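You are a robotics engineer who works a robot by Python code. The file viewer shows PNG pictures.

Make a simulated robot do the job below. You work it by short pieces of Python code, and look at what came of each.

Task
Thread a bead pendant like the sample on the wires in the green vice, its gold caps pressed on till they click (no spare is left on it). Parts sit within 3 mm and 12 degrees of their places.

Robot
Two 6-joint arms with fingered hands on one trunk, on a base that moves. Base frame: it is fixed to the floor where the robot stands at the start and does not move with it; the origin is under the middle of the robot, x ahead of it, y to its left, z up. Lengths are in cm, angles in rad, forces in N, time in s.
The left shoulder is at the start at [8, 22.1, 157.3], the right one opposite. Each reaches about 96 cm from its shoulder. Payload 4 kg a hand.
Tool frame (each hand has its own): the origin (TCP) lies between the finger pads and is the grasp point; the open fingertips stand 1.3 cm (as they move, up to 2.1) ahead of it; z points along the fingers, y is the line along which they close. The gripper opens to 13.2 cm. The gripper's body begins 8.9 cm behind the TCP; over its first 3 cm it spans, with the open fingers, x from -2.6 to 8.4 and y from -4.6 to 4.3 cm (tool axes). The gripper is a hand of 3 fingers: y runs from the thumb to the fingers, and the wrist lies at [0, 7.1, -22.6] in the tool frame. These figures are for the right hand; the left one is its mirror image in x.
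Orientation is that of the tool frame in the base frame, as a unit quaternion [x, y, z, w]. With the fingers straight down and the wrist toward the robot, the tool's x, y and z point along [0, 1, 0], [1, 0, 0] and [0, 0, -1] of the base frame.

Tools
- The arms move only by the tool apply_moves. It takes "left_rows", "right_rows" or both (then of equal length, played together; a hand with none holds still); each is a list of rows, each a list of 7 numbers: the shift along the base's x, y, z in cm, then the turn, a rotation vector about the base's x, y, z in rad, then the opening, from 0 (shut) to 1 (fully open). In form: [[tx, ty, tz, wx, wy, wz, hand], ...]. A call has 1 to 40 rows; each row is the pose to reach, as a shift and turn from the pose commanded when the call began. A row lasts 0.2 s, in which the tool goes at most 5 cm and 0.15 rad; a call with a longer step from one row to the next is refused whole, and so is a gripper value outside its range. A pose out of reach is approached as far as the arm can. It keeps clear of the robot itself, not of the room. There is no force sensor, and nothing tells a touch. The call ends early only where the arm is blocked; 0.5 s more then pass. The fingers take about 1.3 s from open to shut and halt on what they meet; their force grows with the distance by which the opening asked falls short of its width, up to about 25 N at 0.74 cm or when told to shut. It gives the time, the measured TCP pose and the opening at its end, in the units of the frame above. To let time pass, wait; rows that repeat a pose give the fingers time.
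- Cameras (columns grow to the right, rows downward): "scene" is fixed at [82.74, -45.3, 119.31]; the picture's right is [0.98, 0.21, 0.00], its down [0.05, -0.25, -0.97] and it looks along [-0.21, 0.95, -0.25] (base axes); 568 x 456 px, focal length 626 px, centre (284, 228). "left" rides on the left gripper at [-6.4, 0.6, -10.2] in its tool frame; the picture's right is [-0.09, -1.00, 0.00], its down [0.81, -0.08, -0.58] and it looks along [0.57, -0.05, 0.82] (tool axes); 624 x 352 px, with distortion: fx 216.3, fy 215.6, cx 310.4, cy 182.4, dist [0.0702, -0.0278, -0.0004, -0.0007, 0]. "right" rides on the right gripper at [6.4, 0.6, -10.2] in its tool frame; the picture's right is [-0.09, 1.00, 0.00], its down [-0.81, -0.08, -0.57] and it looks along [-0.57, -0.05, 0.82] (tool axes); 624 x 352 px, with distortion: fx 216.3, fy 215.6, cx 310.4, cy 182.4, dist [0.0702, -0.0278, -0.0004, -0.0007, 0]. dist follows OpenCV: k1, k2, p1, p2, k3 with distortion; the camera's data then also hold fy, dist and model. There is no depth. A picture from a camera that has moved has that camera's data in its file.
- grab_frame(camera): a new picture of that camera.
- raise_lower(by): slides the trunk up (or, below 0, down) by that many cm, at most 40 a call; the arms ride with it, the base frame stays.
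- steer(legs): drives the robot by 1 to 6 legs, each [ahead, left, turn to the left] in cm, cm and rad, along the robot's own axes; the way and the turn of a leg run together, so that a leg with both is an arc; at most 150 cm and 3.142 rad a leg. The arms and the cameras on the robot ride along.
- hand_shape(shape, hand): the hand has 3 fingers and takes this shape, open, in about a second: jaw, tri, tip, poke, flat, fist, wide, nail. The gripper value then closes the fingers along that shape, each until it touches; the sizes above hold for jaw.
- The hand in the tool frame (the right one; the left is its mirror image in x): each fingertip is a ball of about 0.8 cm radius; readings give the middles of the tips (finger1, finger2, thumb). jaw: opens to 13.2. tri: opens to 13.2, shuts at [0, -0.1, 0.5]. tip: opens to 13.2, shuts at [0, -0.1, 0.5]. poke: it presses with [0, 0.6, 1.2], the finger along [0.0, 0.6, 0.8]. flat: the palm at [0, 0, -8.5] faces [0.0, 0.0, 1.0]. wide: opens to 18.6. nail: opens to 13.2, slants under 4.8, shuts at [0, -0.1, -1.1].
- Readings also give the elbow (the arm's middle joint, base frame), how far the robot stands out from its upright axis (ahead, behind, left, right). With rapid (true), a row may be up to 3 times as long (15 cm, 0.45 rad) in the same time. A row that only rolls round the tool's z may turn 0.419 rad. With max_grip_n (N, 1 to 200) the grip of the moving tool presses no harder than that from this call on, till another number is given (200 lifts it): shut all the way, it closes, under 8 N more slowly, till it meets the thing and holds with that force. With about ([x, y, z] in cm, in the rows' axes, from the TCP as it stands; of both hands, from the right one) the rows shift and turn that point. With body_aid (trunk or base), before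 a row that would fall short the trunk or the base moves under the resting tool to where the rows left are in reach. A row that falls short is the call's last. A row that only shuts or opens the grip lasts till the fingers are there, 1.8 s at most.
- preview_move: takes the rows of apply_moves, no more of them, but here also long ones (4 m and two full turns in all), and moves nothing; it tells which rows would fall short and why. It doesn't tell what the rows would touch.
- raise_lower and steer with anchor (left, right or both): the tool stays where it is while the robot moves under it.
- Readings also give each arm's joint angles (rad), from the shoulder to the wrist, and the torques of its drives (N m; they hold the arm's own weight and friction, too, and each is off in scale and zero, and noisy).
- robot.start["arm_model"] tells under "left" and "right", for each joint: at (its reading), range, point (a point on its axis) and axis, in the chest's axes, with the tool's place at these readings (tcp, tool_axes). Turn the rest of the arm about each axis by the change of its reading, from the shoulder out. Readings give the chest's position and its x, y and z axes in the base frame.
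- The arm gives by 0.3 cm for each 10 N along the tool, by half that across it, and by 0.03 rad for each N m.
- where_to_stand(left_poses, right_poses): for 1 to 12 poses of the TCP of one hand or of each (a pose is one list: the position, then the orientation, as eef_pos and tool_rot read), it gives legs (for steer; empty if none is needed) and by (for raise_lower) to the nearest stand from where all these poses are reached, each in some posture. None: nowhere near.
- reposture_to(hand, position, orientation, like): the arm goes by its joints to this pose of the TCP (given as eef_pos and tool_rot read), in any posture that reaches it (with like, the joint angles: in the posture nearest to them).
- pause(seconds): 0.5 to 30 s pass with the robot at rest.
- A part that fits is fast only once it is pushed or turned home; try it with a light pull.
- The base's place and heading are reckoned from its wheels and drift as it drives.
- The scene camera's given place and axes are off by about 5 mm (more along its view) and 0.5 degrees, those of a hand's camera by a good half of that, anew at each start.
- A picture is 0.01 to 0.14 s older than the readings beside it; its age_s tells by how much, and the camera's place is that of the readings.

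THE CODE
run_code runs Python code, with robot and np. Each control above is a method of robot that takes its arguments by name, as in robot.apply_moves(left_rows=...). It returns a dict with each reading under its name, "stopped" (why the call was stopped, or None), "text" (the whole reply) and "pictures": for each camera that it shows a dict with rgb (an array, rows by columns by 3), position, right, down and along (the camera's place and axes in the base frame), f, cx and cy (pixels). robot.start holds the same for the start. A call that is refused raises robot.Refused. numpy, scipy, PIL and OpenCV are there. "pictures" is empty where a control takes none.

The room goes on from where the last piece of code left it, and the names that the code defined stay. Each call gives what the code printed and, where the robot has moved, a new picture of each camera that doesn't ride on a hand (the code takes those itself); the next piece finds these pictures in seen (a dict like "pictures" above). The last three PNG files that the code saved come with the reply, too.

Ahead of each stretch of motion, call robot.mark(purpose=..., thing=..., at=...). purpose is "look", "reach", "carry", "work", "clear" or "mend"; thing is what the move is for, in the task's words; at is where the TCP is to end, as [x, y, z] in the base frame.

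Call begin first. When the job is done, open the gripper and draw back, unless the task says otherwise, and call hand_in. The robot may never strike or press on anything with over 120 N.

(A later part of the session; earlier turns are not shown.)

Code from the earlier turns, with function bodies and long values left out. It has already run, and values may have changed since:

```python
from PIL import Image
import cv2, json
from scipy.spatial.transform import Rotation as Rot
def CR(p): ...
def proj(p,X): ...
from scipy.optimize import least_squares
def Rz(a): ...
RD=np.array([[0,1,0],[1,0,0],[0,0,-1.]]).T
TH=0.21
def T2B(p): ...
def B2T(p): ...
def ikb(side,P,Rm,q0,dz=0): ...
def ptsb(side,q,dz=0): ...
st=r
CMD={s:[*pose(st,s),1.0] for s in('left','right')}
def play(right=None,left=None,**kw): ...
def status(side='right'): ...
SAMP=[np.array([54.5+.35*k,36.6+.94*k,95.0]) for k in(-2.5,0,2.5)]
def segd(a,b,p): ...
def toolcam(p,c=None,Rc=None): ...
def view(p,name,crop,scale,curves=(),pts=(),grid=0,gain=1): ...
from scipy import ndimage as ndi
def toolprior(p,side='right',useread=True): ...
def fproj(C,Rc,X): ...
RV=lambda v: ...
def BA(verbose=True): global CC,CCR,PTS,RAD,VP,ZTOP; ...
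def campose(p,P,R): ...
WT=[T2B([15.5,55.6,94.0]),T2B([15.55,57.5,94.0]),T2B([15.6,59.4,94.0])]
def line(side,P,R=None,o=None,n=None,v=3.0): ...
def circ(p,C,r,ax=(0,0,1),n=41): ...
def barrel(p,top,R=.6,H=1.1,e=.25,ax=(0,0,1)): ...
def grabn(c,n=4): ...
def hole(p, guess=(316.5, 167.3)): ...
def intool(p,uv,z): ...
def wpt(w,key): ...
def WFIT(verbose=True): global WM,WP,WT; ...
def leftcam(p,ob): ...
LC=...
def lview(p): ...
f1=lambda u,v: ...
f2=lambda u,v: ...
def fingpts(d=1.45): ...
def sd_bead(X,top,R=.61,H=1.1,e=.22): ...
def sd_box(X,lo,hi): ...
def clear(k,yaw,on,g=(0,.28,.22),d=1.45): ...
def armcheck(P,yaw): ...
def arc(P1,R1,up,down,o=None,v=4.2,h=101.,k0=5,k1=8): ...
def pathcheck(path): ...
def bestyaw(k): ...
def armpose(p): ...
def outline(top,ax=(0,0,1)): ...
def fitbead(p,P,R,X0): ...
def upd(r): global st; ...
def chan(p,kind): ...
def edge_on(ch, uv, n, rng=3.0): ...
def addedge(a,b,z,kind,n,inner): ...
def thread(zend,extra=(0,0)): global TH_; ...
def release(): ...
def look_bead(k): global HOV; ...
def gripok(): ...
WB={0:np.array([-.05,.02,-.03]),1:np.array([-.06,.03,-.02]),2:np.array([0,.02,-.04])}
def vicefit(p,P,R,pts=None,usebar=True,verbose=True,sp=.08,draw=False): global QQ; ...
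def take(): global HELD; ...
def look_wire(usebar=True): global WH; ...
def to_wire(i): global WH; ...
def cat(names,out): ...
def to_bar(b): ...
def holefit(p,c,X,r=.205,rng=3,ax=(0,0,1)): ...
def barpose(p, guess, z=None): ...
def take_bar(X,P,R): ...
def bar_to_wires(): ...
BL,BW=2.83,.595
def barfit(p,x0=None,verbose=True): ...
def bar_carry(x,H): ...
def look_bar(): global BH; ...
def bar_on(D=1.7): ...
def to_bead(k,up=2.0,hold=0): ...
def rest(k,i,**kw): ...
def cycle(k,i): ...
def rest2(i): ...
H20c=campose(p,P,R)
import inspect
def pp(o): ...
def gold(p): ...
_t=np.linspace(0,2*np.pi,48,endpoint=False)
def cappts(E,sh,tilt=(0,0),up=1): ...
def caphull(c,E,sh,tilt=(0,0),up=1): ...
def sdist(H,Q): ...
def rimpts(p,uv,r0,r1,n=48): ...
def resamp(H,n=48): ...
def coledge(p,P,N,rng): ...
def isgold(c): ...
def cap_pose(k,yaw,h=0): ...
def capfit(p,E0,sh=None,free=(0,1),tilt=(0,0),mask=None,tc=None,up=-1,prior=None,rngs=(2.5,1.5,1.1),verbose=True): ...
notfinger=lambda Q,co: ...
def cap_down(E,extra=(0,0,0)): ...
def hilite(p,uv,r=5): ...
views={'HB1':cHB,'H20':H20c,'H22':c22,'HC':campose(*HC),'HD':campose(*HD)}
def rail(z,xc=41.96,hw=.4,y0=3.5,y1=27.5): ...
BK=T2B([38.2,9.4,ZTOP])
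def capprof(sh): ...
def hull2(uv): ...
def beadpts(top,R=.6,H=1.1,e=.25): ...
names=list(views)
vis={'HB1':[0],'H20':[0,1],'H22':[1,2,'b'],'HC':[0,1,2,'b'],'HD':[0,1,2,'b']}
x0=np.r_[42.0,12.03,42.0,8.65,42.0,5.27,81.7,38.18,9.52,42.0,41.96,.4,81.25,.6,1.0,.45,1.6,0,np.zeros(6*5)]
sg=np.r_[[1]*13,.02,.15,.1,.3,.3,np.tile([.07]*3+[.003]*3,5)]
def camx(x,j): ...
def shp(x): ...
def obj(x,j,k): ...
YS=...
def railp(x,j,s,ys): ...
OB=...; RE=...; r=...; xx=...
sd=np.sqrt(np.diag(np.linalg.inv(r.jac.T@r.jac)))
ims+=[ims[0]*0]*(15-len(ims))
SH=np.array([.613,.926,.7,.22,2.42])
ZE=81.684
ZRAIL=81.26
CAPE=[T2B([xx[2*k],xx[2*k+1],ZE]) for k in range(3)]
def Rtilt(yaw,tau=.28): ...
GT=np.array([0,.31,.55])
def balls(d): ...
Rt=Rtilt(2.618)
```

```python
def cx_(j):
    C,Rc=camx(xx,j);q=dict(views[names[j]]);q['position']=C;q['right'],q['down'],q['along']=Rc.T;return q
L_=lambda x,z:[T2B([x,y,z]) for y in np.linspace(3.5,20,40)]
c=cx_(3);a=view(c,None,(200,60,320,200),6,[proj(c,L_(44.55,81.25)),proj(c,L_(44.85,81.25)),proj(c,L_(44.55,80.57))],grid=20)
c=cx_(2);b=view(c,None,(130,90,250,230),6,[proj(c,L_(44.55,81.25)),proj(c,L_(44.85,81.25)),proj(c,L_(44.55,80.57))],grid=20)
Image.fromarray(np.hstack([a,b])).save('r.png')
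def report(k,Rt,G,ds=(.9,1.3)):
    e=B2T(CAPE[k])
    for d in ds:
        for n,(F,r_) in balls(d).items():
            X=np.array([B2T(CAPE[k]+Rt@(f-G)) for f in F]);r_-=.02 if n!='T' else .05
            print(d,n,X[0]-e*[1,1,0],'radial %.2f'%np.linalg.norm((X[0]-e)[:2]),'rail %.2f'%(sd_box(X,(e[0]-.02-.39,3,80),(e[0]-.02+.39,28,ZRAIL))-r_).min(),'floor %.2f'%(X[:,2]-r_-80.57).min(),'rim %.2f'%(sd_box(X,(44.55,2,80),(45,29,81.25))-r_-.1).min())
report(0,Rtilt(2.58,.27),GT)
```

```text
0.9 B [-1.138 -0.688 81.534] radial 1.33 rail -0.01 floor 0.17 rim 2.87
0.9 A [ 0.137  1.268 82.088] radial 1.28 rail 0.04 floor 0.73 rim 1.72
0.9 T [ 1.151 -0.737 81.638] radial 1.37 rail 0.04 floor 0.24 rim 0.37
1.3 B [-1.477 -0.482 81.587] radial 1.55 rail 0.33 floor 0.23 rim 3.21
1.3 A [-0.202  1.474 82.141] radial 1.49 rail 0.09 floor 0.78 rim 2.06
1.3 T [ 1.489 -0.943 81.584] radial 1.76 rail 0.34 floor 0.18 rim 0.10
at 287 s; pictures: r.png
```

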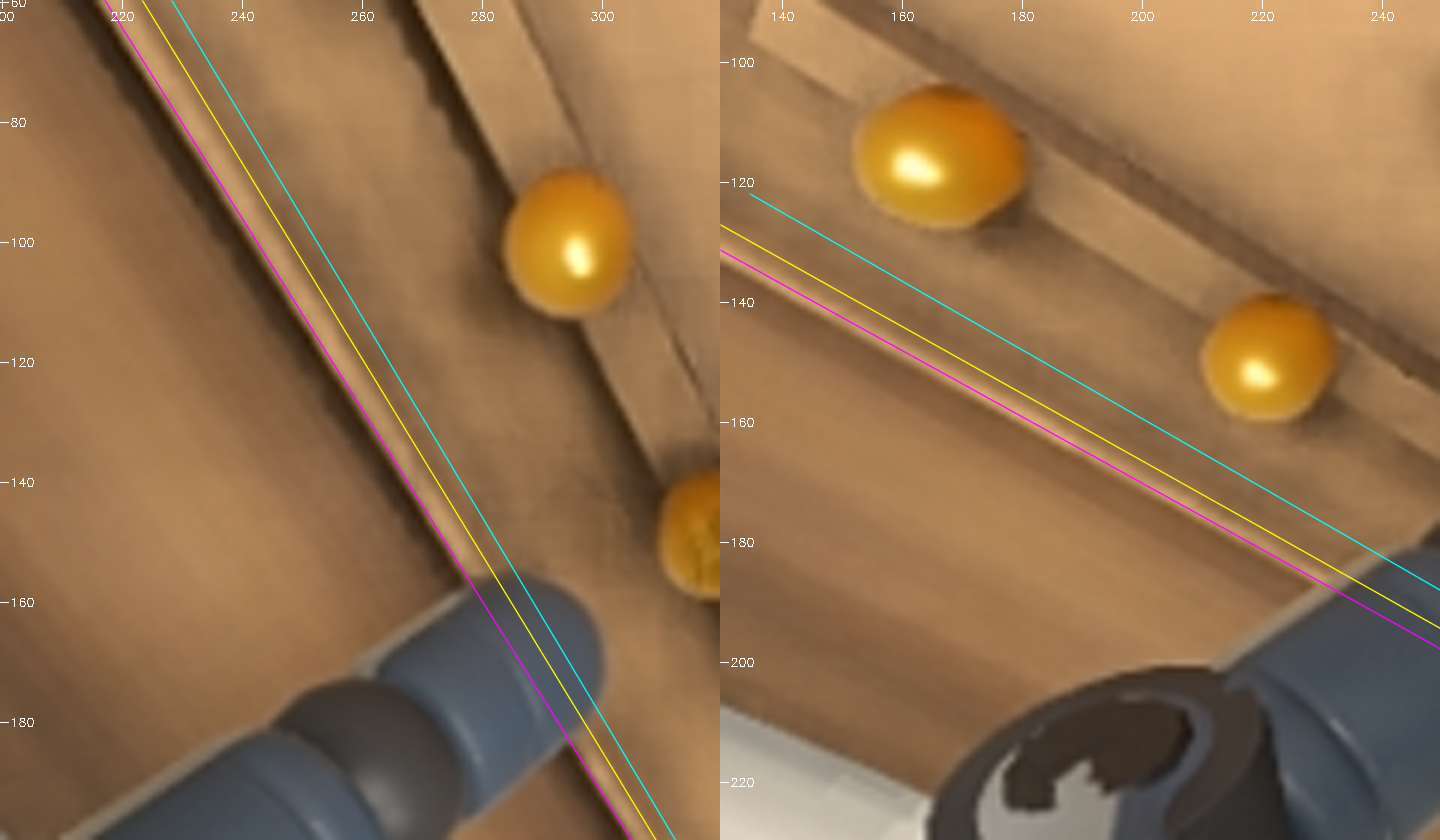

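```python
BC=np.array([.06,-.03,-.12]);YC,TAU=2.58,.27;RC=Rtilt(YC,TAU)
BKP=T2B([xx[7],xx[8],ZTOP]);LEFTC=[0,1,2]
def trayfit(p,k,show=True):
    P,R=toolprior(p);P=.35*P+.65*(CMD['right'][0]+BC);R=Rot.from_matrix([R,RV([-.003,0,.001])@CMD['right'][1]]).mean().as_matrix()
    y=np.zeros(8);sg=np.r_[[.08]*3,[.003]*3,.05,.05]
    def cam(y): Rt=RV(y[3:6])@R;return P+y[:3]+Rt@CC,Rt@CCR
    def ob(y,j):
        if j=='b': return hull2(fproj(*cam(y),beadpts(BKP,R=.61)))
        return hull2(fproj(*cam(y),cappts(CAPE[j]+([y[6],y[7],0] if j==k else 0),SH)))
    def rl(y,s,ys):
        X=np.array([T2B([xx[9]+(xx[10]-xx[9])*(v-5)/10+s*xx[11],v,ZRAIL]) for v in ys]);c=cam(y);u=fproj(*c,X);ex=T2B([1,0,0])-T2B([0,0,0]);ey=T2B([0,1,0])-T2B([0,0,0])
        n=fproj(*c,X+.05*s*ex)-u;t=fproj(*c,X+.05*ey)-u;N=np.c_[t[:,1],-t[:,0]];N/=np.linalg.norm(N,axis=1)[:,None];return u,N*np.sign((N*n).sum(1))[:,None]
    g=ndi.gaussian_filter(p['rgb'].astype(float).mean(2),.5)/255
    for rng in(3,1.8,1.2):
        OB=[];RE=[]
        for j in LEFTC+['b']:
            P_,N_=resamp(ob(y,j),32);ins=(P_[:,1]>5)&(P_[:,1]<345);Q,s_,ci,co=coledge(p,P_,N_,rng);ok=ins&(s_>.025)&(co[:,0]>co[:,2]*1.15)&((ci.max(1)<.35) if j=='b' else isgold(ci))
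            if ok.sum()>5: OB.append((j,Q[ok]))
        ys=np.array([v for v in np.arange(3.6,13,.3) if all(abs(v-B2T(CAPE[j])[1]-.1)>1.1 for j in LEFTC)])
        for s in(1,-1):
            u,N_=rl(y,s,ys);t,e=edge_on(g,u,N_,rng*.7+.3);ok=(e>.012)&(u[:,1]>5)&(u[:,1]<128)
            if ok.sum()>2: RE.append((s,ys[ok],(u+t[:,None]*N_)[ok]))
        def f(y):
            o=[y/sg]+[sdist(ob(y,j),Q)/.6 for j,Q in OB]
            for s,v,Q in RE: u,N_=rl(y,s,v);o.append(((Q-u)*N_).sum(1)/.9)
            return np.concatenate(o)
        hs=np.minimum(sg*.1,.005);r=least_squares(f,y,lambda y:np.array([(f(y+h)-f(y-h))/(2*h.sum()) for h in np.diag(hs)]).T,loss='soft_l1',max_nfev=8,x_scale=hs);y=r.x
    sd=np.sqrt(np.diag(np.linalg.inv(r.jac.T@r.jac)));Pn,Rn=P+y[:3],RV(y[3:6])@R;En=CAPE[k]+[y[6],y[7],0]
    print('fit',y,'sd',sd[:3],[(j,len(Q),sdist(ob(y,j),Q).mean().round(2)) for j,Q in OB],'\nP-cmd',Pn-CMD['right'][0],'cap in tool',Rn.T@(En-Pn),'to go',En-Rn@GT-Pn)
    if show: view(p,'r.png',(230,0,420,200),5,[ob(y,j) for j in LEFTC+['b']]+[rl(y,s,np.linspace(3.5,14,30))[0] for s in(1,-1)],grid=20)
    return Pn,Rn,En
P1=CAPE[0]-RC@GT-BC+[0,0,1.5];P0,R0c,_=CMD['right'];print(B2T(P0),B2T(P1))
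robot.mark(purpose='mend',thing='gold cap',at=list(map(float,P1-[0,0,1.5])))
path,op=line('right',P1,RC,.09,n=5);path=[(np.r_[P[:2],P0[2]+(P1[2]-P0[2])*s],R) for (P,R),s in zip(path,(0,0,.2,.7,1))]
play(right=(path,[.09]*5));status()
p=grabn('right',4);TF=trayfit(p,0);HC2=(p,*TF)
```

```text
[42.185 11.951 84.75 ] [42.146 11.752 83.793]
right t 288.7 T [42.181 11.725 83.71 ] err [ 0.04  -0.02  -0.083] rot [-0.    -0.003  0.001] gap 1.15 [[1.13, 1.38, 0.49], [-1.17, 1.41, 0.52], [-0.03, -1.47, 0.35]] q [-0.101, 0.586, 0.0, 0.988, -0.218, -1.005, -2.335] chest [11.5, 32.92, 139.39]
fit [-0.014  0.056  0.02   0.002 -0.002  0.    -0.088 -0.02 ] sd [0.011 0.01  0.021] [(0, 26, np.float64(-0.31)), (1, 32, np.float64(0.08)), (2, 32, np.float64(0.05)), ('b', 32, np.float64(0.04))] 
P-cmd [ 0.046  0.002 -0.087] cap in tool [0.428 0.165 2.017] to go [-0.075 -0.051 -1.532]
at 289 s; pictures: scene, r.png
```

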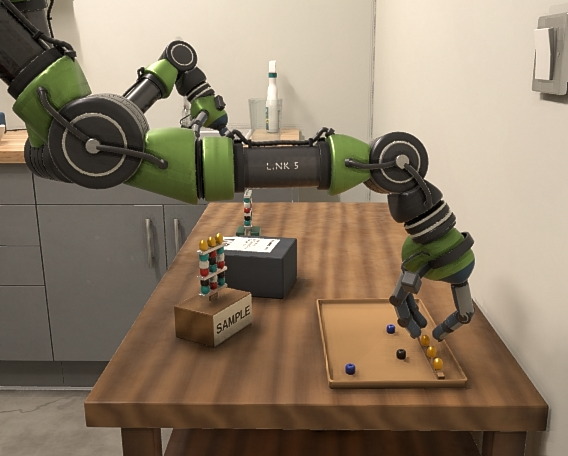

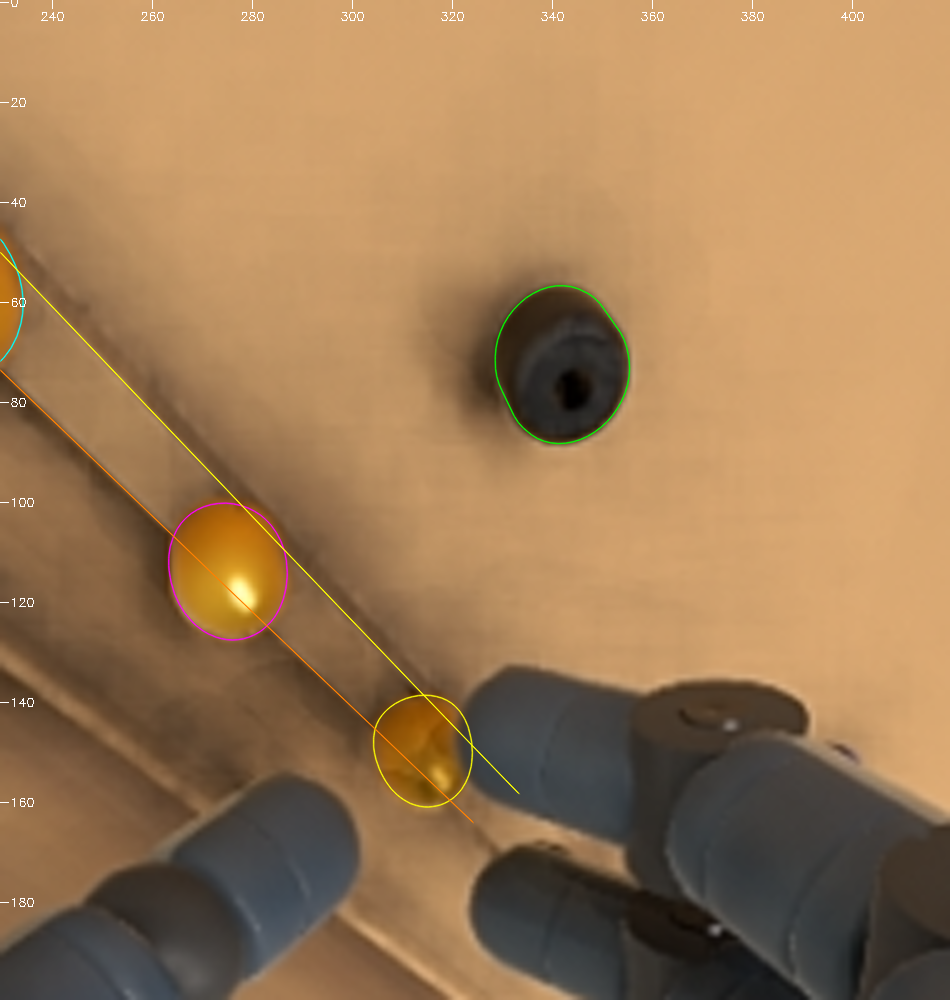

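```python
def cap_down(TF,Rn=None):
    Pn,Ra,En=TF;P0,Rc,o=CMD['right'];Rn=Rc if Rn is None else Rn;d=En-(Rn@Rc.T@Ra)@GT-Pn;lat=d*[1,1,0]
    play(right=([(P0+lat+[0,0,d[2]*s],Rn) for s in(.12,.45,.82,1)],[o]*4));status()
CAPE[0]=TF[2];report(0,Rtilt(2.64,TAU),GT,(.9,))
cap_down(TF,Rtilt(2.64,TAU))
p=grabn('right',4);TF=trayfit(p,0);HD2=(p,*TF);print(st['right_joint torques'])
```

```text
0.9 B [-1.095 -0.755 81.534] radial 1.33 rail -0.05 floor 0.17 rim 2.91
0.9 A [ 0.061  1.274 82.088] radial 1.28 rail 0.04 floor 0.73 rim 1.88
0.9 T [ 1.193 -0.667 81.638] radial 1.37 rail 0.08 floor 0.24 rim 0.39
right t 289.9 T [42.103 11.598 82.21 ] err [ 0.052 -0.128 -0.051] rot [-0.004  0.001 -0.002] gap 1.15 [[1.13, 1.38, 0.49], [-1.17, 1.41, 0.52], [-0.03, -1.47, 0.35]] q [-0.094, 0.599, 0.0, 0.925, -0.183, -0.944, -2.4] chest [11.51, 32.93, 139.39]
fit [-0.02   0.069  0.051  0.002  0.    -0.001  0.011 -0.007] sd [0.008 0.008 0.019] [(0, 30, np.float64(-0.12)), (1, 32, np.float64(0.21)), (2, 32, np.float64(0.12)), ('b', 32, np.float64(0.06))] 
P-cmd [ 0.048 -0.001 -0.042] cap in tool [0.011 0.293 0.592] to go [ 0.01  -0.004 -0.045]
[-0.68, 21.13, 0.26, 7.15, -0.14, 0.56, 0.01]
at 290 s; pictures: scene, r.png
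```

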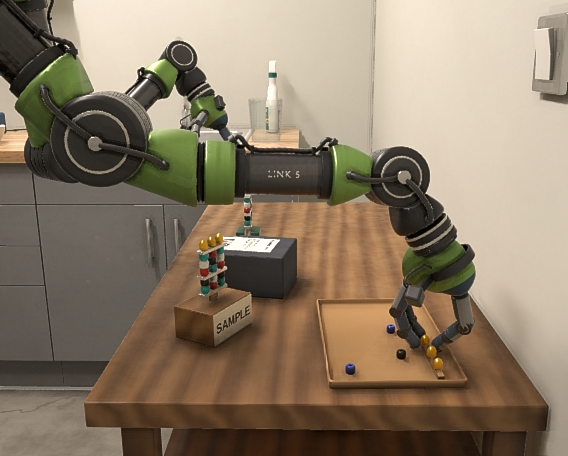

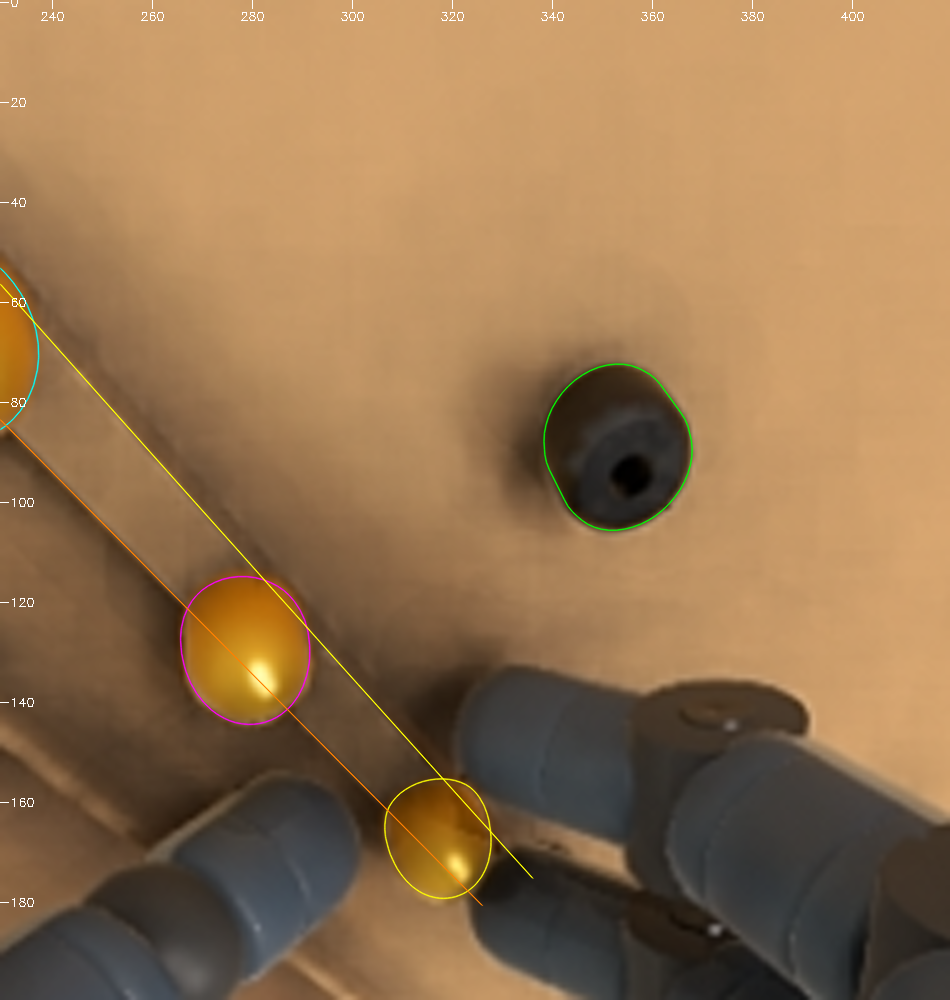

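```python
P0,Rc,o=CMD['right'];Pd=P0+[0,0,-.04]
play(right=([(Pd,Rc),(Pd,Rc)],[o,0]),max_grip_n=1.6);status()
q=grabn('right',4);HG2=q
for z in(HD2[0],q): print(hilite(z,(321,172),4),hilite(z,(282,135)),z['st']['right_joint torques'])
Image.fromarray(np.hstack([view(z,None,(290,130,345,195),11,grid=10,gain=1.3) for z in(HD2[0],q)])).save('r.png')
view(grabn('scene',4),'s.png',(405,315,455,375),12);
```

```text
right t 291.1 T [42.103 11.649 82.23 ] err [ 0.042 -0.078  0.009] rot [-0.003 -0.001 -0.002] gap 0.0 [[1.19, 0.79, 0.5], [-1.16, 0.93, 0.6], [0.07, -0.94, 0.46]] q [-0.096, 0.599, 0.0, 0.925, -0.183, -0.944, -2.4] chest [11.48, 32.93, 139.39]
[321.031 172.873] [281.854 135.05 ] [-0.68, 21.13, 0.26, 7.15, -0.14, 0.56, 0.01]
[321.105 171.714] [281.115 134.135] [-1.07, 21.18, 0.38, 7.05, -0.06, 0.46, -0.02]
at 291 s; pictures: scene, r.png, s.png
```

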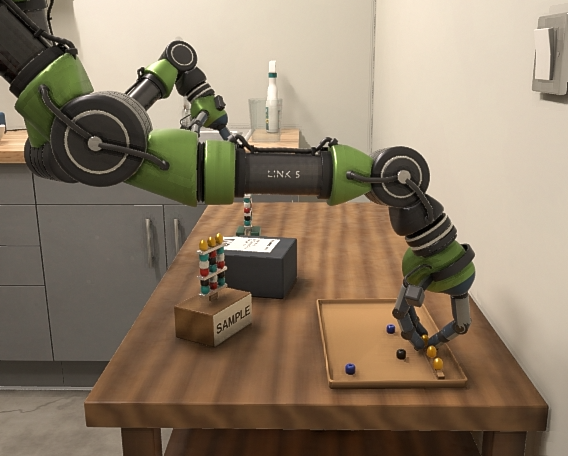

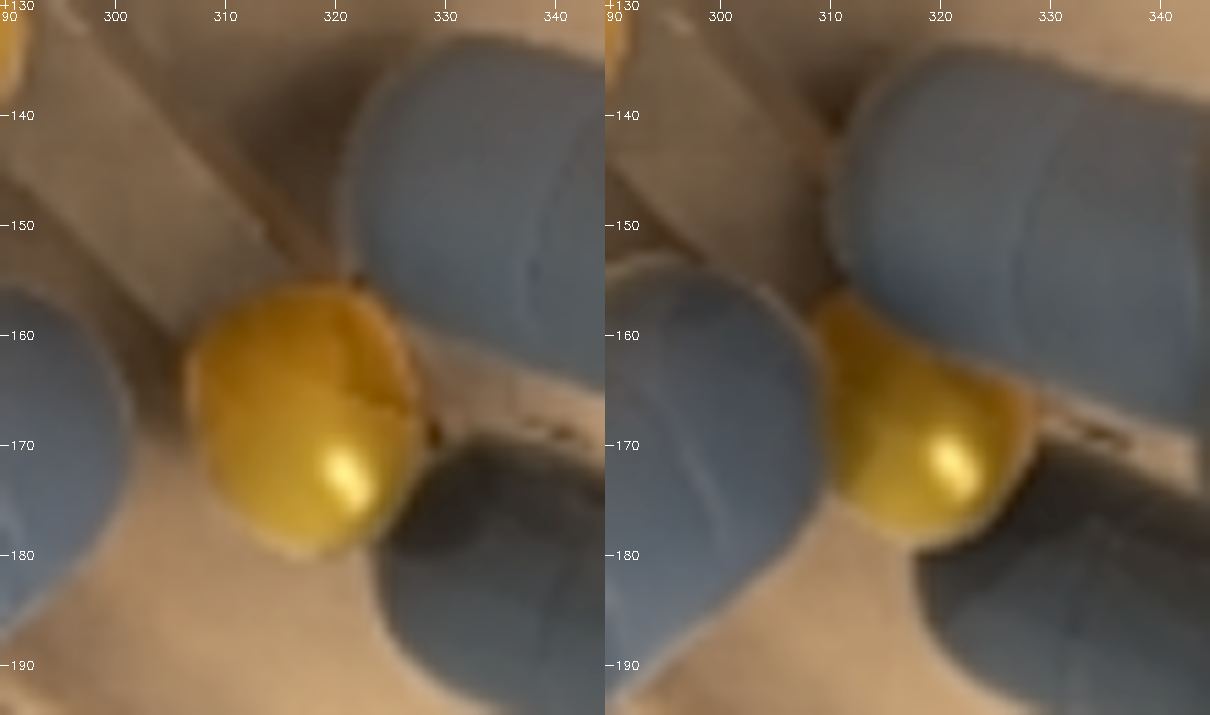

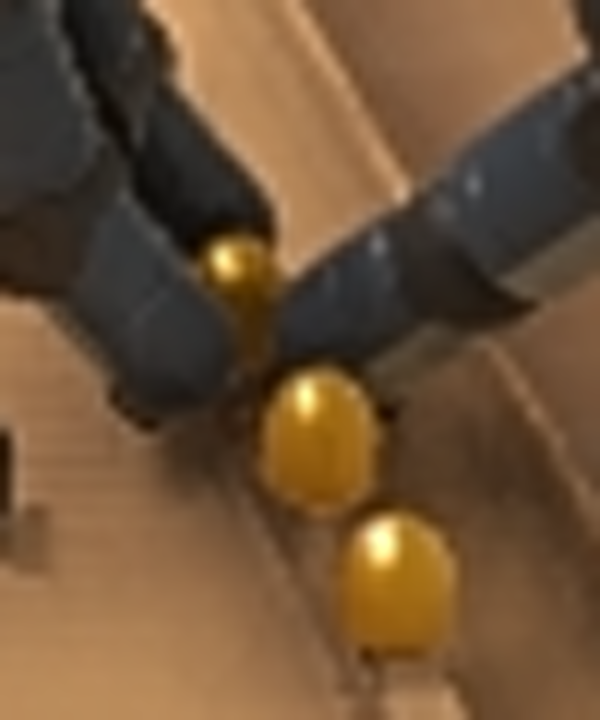

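```python
P0,Rc,_=CMD['right']
robot.mark(purpose='carry',thing='gold cap',at=list(map(float,WT[1]+[0,0,1.3])))
play(right=([(P0+[0,0,z],Rc) for z in(.12,.3)],[0]*2));status()
q2=grabn('right',4);print(hilite(q2,(321,172),4),hilite(q2,(282,133)))
Image.fromarray(np.hstack([view(z,None,(290,130,345,195),11,grid=10,gain=1.3) for z in(q,q2)])).save('r.png')
view(grabn('scene',4),'s.png',(405,315,455,375),12);
```

```text
right t 291.9 T [42.184 11.642 82.6  ] err [ 0.122 -0.068  0.079] rot [-0.003 -0.001 -0.002] gap 0.0 [[1.19, 0.79, 0.5], [-1.16, 0.93, 0.6], [-0.01, -0.87, 0.46]] q [-0.096, 0.599, 0.0, 0.934, -0.183, -0.951, -2.4] chest [11.5, 32.93, 139.39]
[321.967 171.73 ] [280.724 130.899]
at 292 s; pictures: scene, r.png, s.png
```

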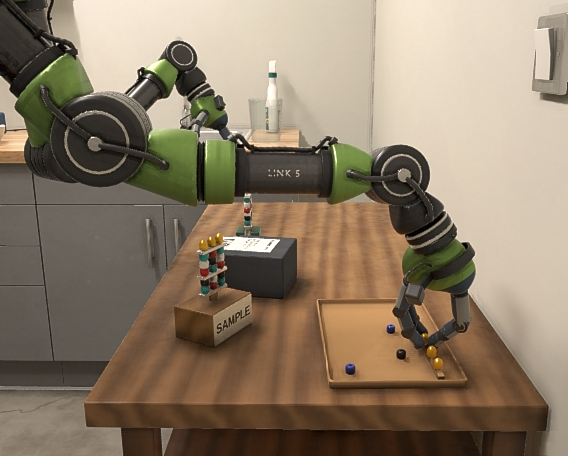

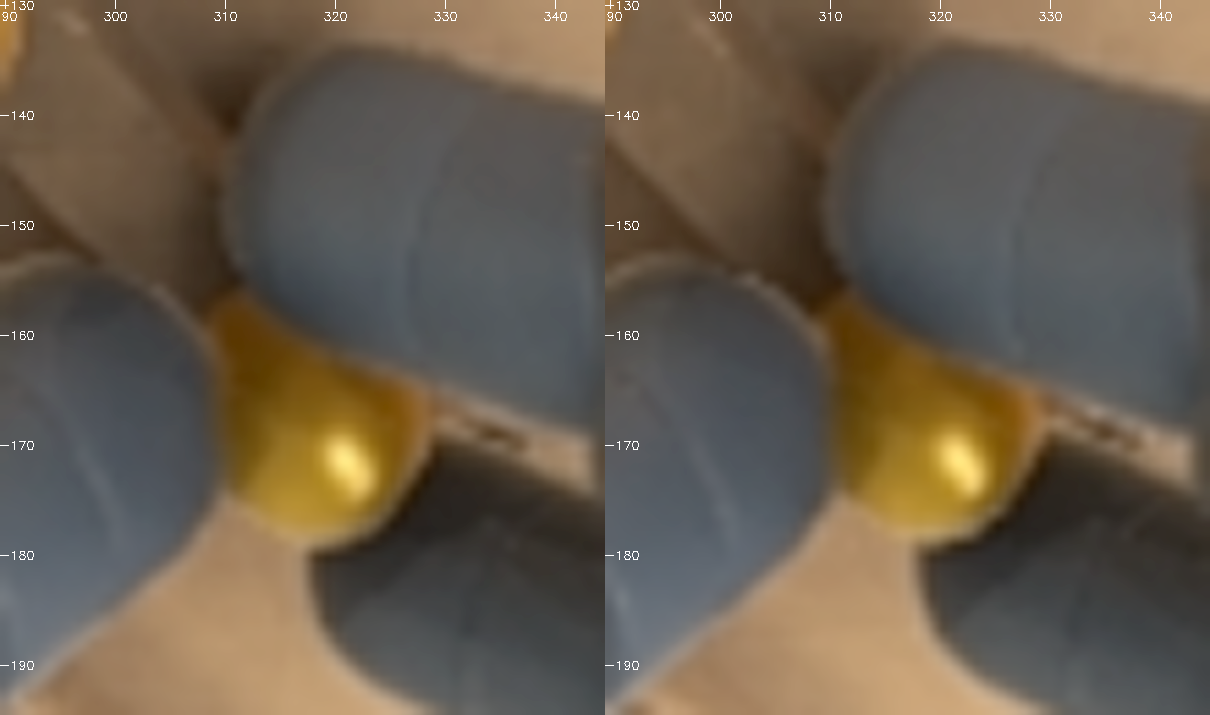

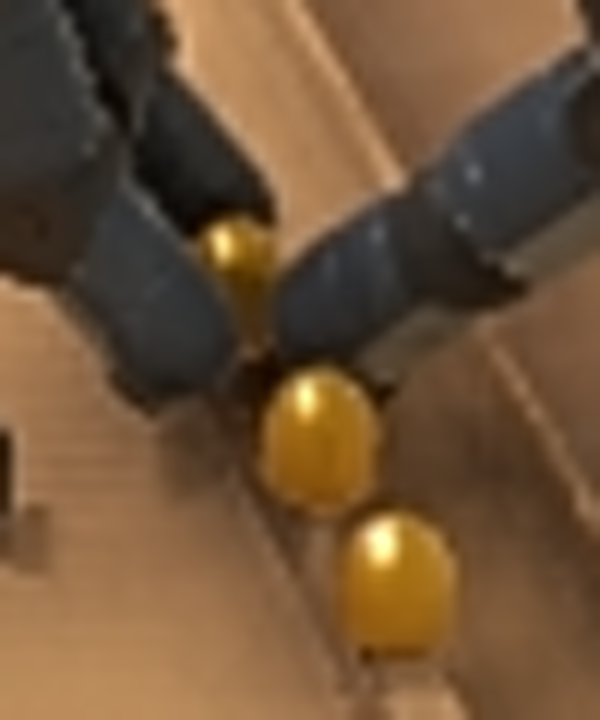

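```python
upd(robot.pause(seconds=2));status()
q3=grabn('right',4);print(hilite(q3,(322,172),4),hilite(q3,(281,131)))
Image.fromarray(np.hstack([view(z,None,(290,130,345,195),11,grid=10,gain=1.3) for z in(q2,q3)])).save('r.png')
view(grabn('scene',4),'s.png',(405,315,455,375),12);
```

```text
right t 293.9 T [42.187 11.611 82.61 ] err [ 0.132 -0.098  0.089] rot [-0.003 -0.001 -0.002] gap 0.0 [[1.19, 0.79, 0.5], [-1.16, 0.93, 0.6], [-0.01, -0.87, 0.46]] q [-0.096, 0.599, 0.0, 0.934, -0.183, -0.951, -2.4] chest [11.5, 32.93, 139.39]
[321.978 171.721] [280.966 131.018]
at 294 s; pictures: scene, r.png, s.png
```

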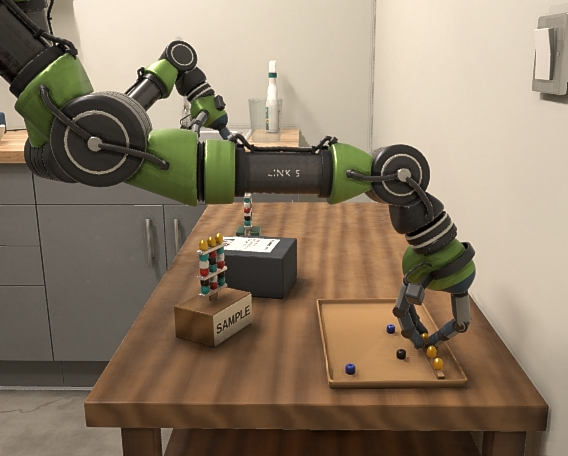

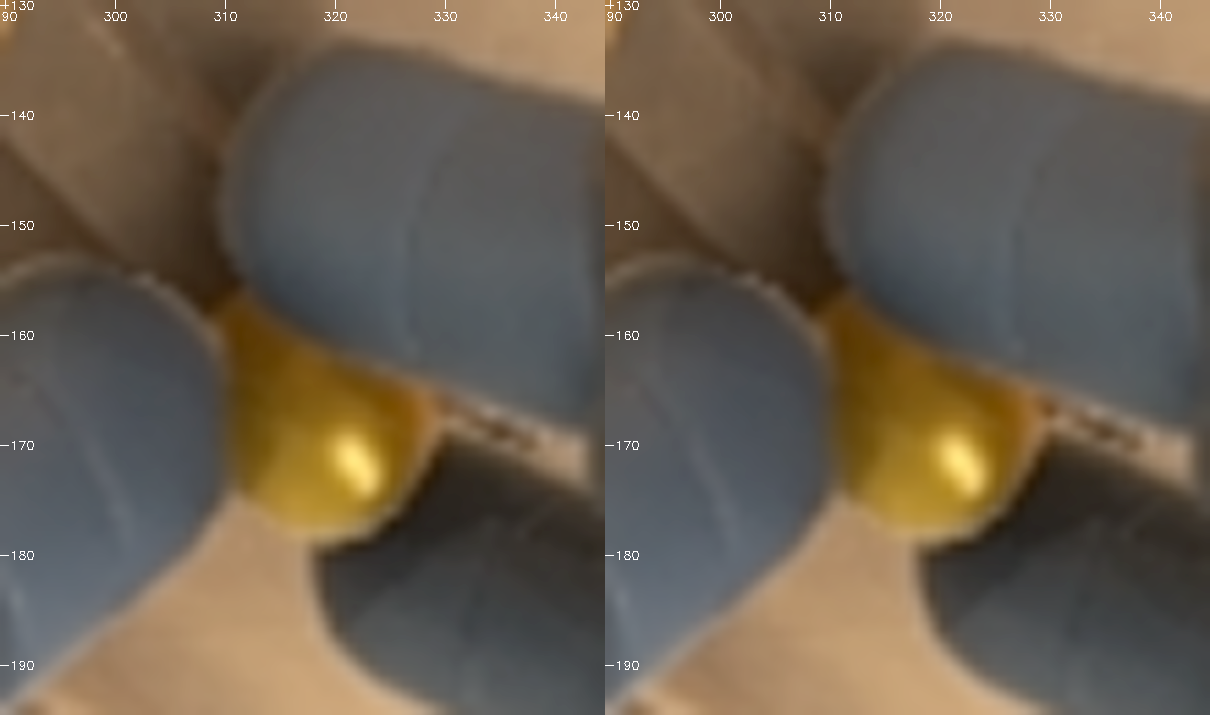

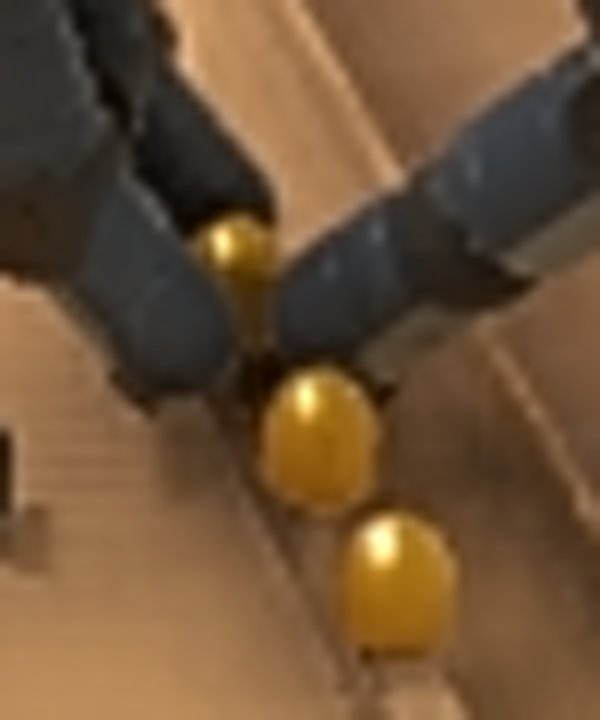

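```python
DN=RC.T@[0,0,-1.];ET=np.array([.06,.345,.58]);BT=ET+.42*DN
def wire_pose(i,yaw,h):
    R=Rtilt(yaw,TAU);return WT[i]+[0,0,h]-R@BT-WB[i],R
# clearance to the neighbouring wires and to the top bar
def wclear(i,yaw,pen,ft,caps=()):
    R=Rtilt(yaw,TAU);P=WT[i]-[0,0,pen]-R@BT;t=np.linspace(0,1,12)[:,None];o=[]
    for f,dv,r_,n in zip(ft,([0,1.85,-1.7],[0,1.85,-1.7],[0,-1.9,-1.9]),(.8,.8,.85),'BAT'):
        X=P+(np.array(f)+t*dv)@R.T;cw=9
        for j in range(3):
            if j==i: continue
            if j in caps: cw=min(cw,(sd_bead(X,WT[j]+[0,0,.45],H=1.6,e=.5)-r_).min())
            else: d=X-(WT[j]-[0,0,.13]);d[:,2]=np.maximum(d[:,2],0);cw=min(cw,np.linalg.norm(d,axis=1).min()-.13-r_)
        Y=(X-WT[1])@Rz(WM[3]);cb=(sd_box(Y,(-BW,-BL,-1.45),(BW,BL,-1.15))-r_).min();o.append('%s wire %.2f bar %.2f'%(n,cw,cb))
    return o
ft=st['right_fingertips']
for y in(3.11,3.05,3.0,2.95,2.9):
    for pen in(.4,.55): print(y,pen,wclear(1,y,pen,ft))
P1,R1=wire_pose(1,3.0,.6)
path,op=arc(P1,R1,2,1.5,0,v=3.6,h=102,k0=13,k1=4.5);print(len(op),pathcheck(path))
```

```text
3.11 0.4 ['B wire -0.04 bar 0.25', 'A wire 0.10 bar 0.71', 'T wire 1.23 bar 0.45']
3.11 0.55 ['B wire -0.04 bar 0.10', 'A wire 0.04 bar 0.56', 'T wire 1.23 bar 0.32']
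3.05 0.4 ['B wire 0.02 bar 0.25', 'A wire 0.04 bar 0.71', 'T wire 1.26 bar 0.45']
3.05 0.55 ['B wire 0.02 bar 0.10', 'A wire -0.03 bar 0.56', 'T wire 1.26 bar 0.32']
3.0 0.4 ['B wire 0.08 bar 0.25', 'A wire -0.01 bar 0.71', 'T wire 1.21 bar 0.45']
3.0 0.55 ['B wire 0.08 bar 0.10', 'A wire -0.08 bar 0.56', 'T wire 1.21 bar 0.32']
2.95 0.4 ['B wire 0.13 bar 0.25', 'A wire -0.05 bar 0.71', 'T wire 1.16 bar 0.45']
2.95 0.55 ['B wire 0.13 bar 0.10', 'A wire -0.12 bar 0.56', 'T wire 1.16 bar 0.32']
2.9 0.4 ['B wire 0.19 bar 0.25', 'A wire -0.08 bar 0.71', 'T wire 1.10 bar 0.44']
2.9 0.55 ['B wire 0.19 bar 0.10', 'A wire -0.16 bar 0.56', 'T wire 1.10 bar 0.31']
27 joint margin 0.43, forearm-sample 15.5, box 8.8
at 294 s; pictures: none, as the robot has not moved
```

```python
P1,R1=wire_pose(1,3.04,.6)
path,op=arc(P1,R1,2,1.5,0,v=3.6,h=102,k0=13,k1=4.5)
play(right=(path,op));status()
def look_cap(i,E=None):
    global CH
    E=ET if E is None else E
    p=grabn('right',4);l=grabn('left',4);P,R=vicefit(p,*toolprior(p),usebar=False);c=campose(p,P,R);Ew=P+R@E;CH=(i,p,l,P,R)
    print('P-cmd',P-CMD['right'][0],'hilite',hilite(p,(322,172),4),'tip - cap waist (table axes)',Rz(-TH)@(WT[i]-Ew),st['right_fingertips'])
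    a=view(p,None,(275,95,355,205),8,[caphull(c,Ew,SH)],pts=[proj(c,w) for w in WT],gain=1.3,grid=10)
    b=view(lview(l),None,(300,105,380,215),8,[caphull(LC,Ew,SH)],pts=[proj(LC,w) for w in WT],grid=10,gain=1.2)
    Image.fromarray(np.hstack([a,b])).save('r.png')
look_cap(1)
view(CH[1],'s.png',(180,0,460,220),4,pts=list(QQ));
```

```text
right t 299.7 T [15.902 57.192 95.54 ] err [-0.014  0.122 -0.021] rot [ 0.002  0.002 -0.007] gap 0.0 [[1.19, 0.79, 0.5], [-1.16, 0.93, 0.6], [-0.01, -0.87, 0.46]] q [-0.97, 0.632, 0.0, 1.257, -0.394, -1.428, -2.016] chest [11.29, 33.15, 139.36]
fit [-0.011 -0.078  0.052  0.     0.    -0.001] n 37 edge res {0: 0.3, 1: -0.2, 2: 0.0, 3: 0.3, 4: 0.0, 5: -0.1, 6: -0.05} []
P-cmd [-0.027  0.019  0.048] hilite [322.174 173.374] tip - cap waist (table axes) [ 0.043  0.017 -1.059] [[1.19, 0.79, 0.5], [-1.16, 0.93, 0.6], [-0.01, -0.87, 0.46]]
at 300 s; pictures: scene, r.png, s.png
```

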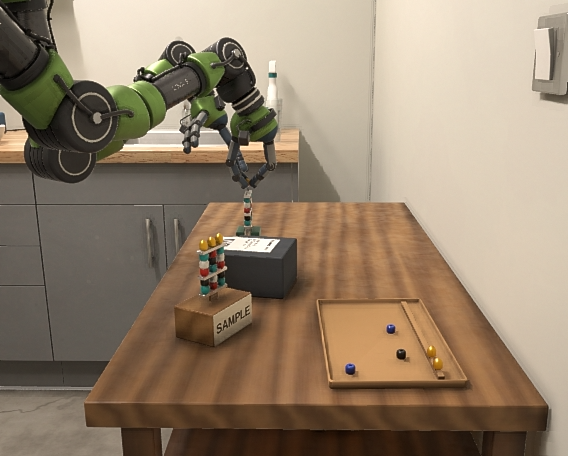

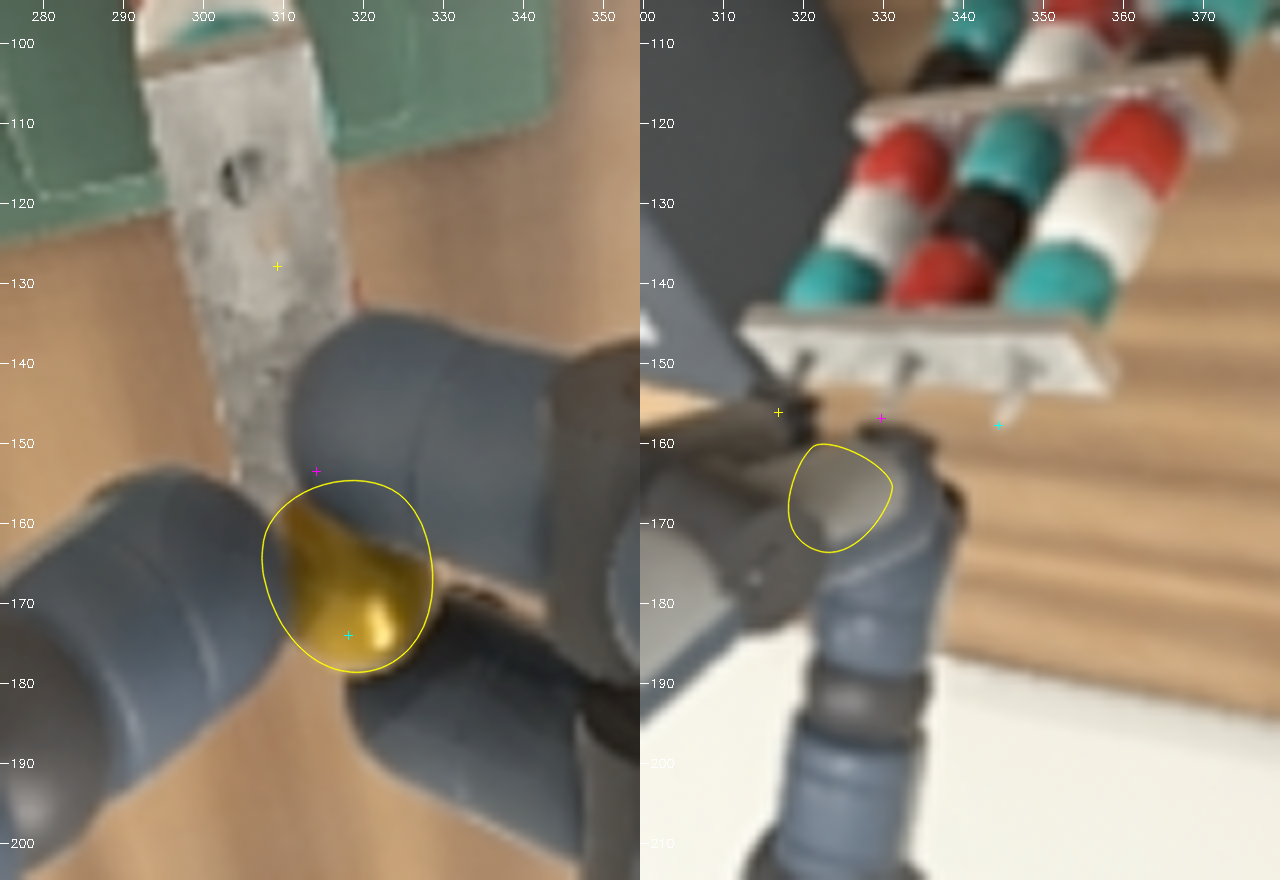

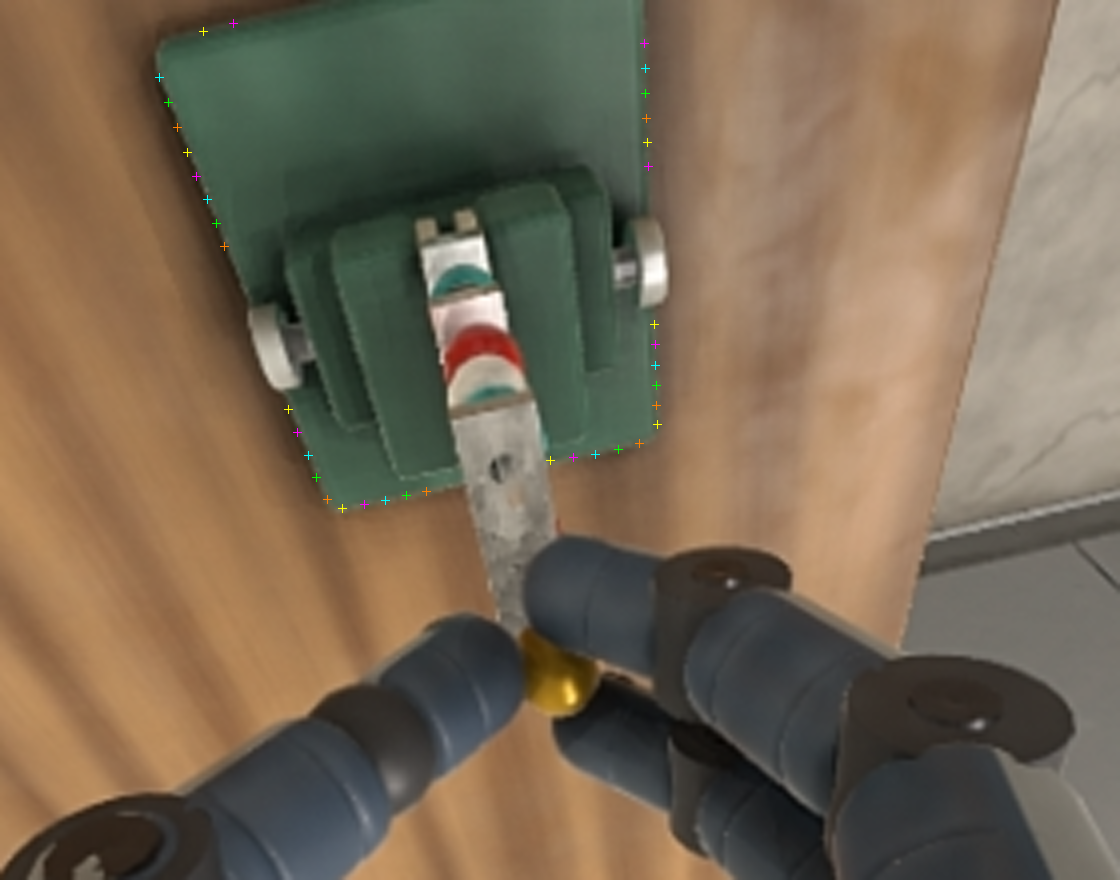

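```python
i,p,l,P,R=CH;p=grabn('right',10);c=campose(p,P,R);tc=toolcam(p,CC,CCR)
def wirehull(c,i,L=1.15,r=.13): return hull2(np.vstack([circ(c,WT[i]-[0,0,z],rr) for z,rr in((0,.03),(.1,r),(L,r))]))
def stretch(a): a=a.astype(float);lo,hi=np.percentile(a,(3,99.5));return np.clip((a-lo)/(hi-lo)*255,0,255).astype(np.uint8)
a=stretch(view(p,None,(296,108,320,140),22,grid=5));b=view(p,None,(296,108,320,140),22,[wirehull(c,0),circ(c,WT[0]-[0,0,1.15],.205)],grid=5)
d=view(p,None,(303,151,335,183),22,[caphull(c,P+R@ET,SH)],grid=5,gain=1.5)
Image.fromarray(np.hstack([a,b,d])).save('r.png')
sc=grabn('scene',12);view(sc,'s.png',(233,170,263,210),22,grid=5);
```

```text
at 300 s; pictures: r.png, s.png
```

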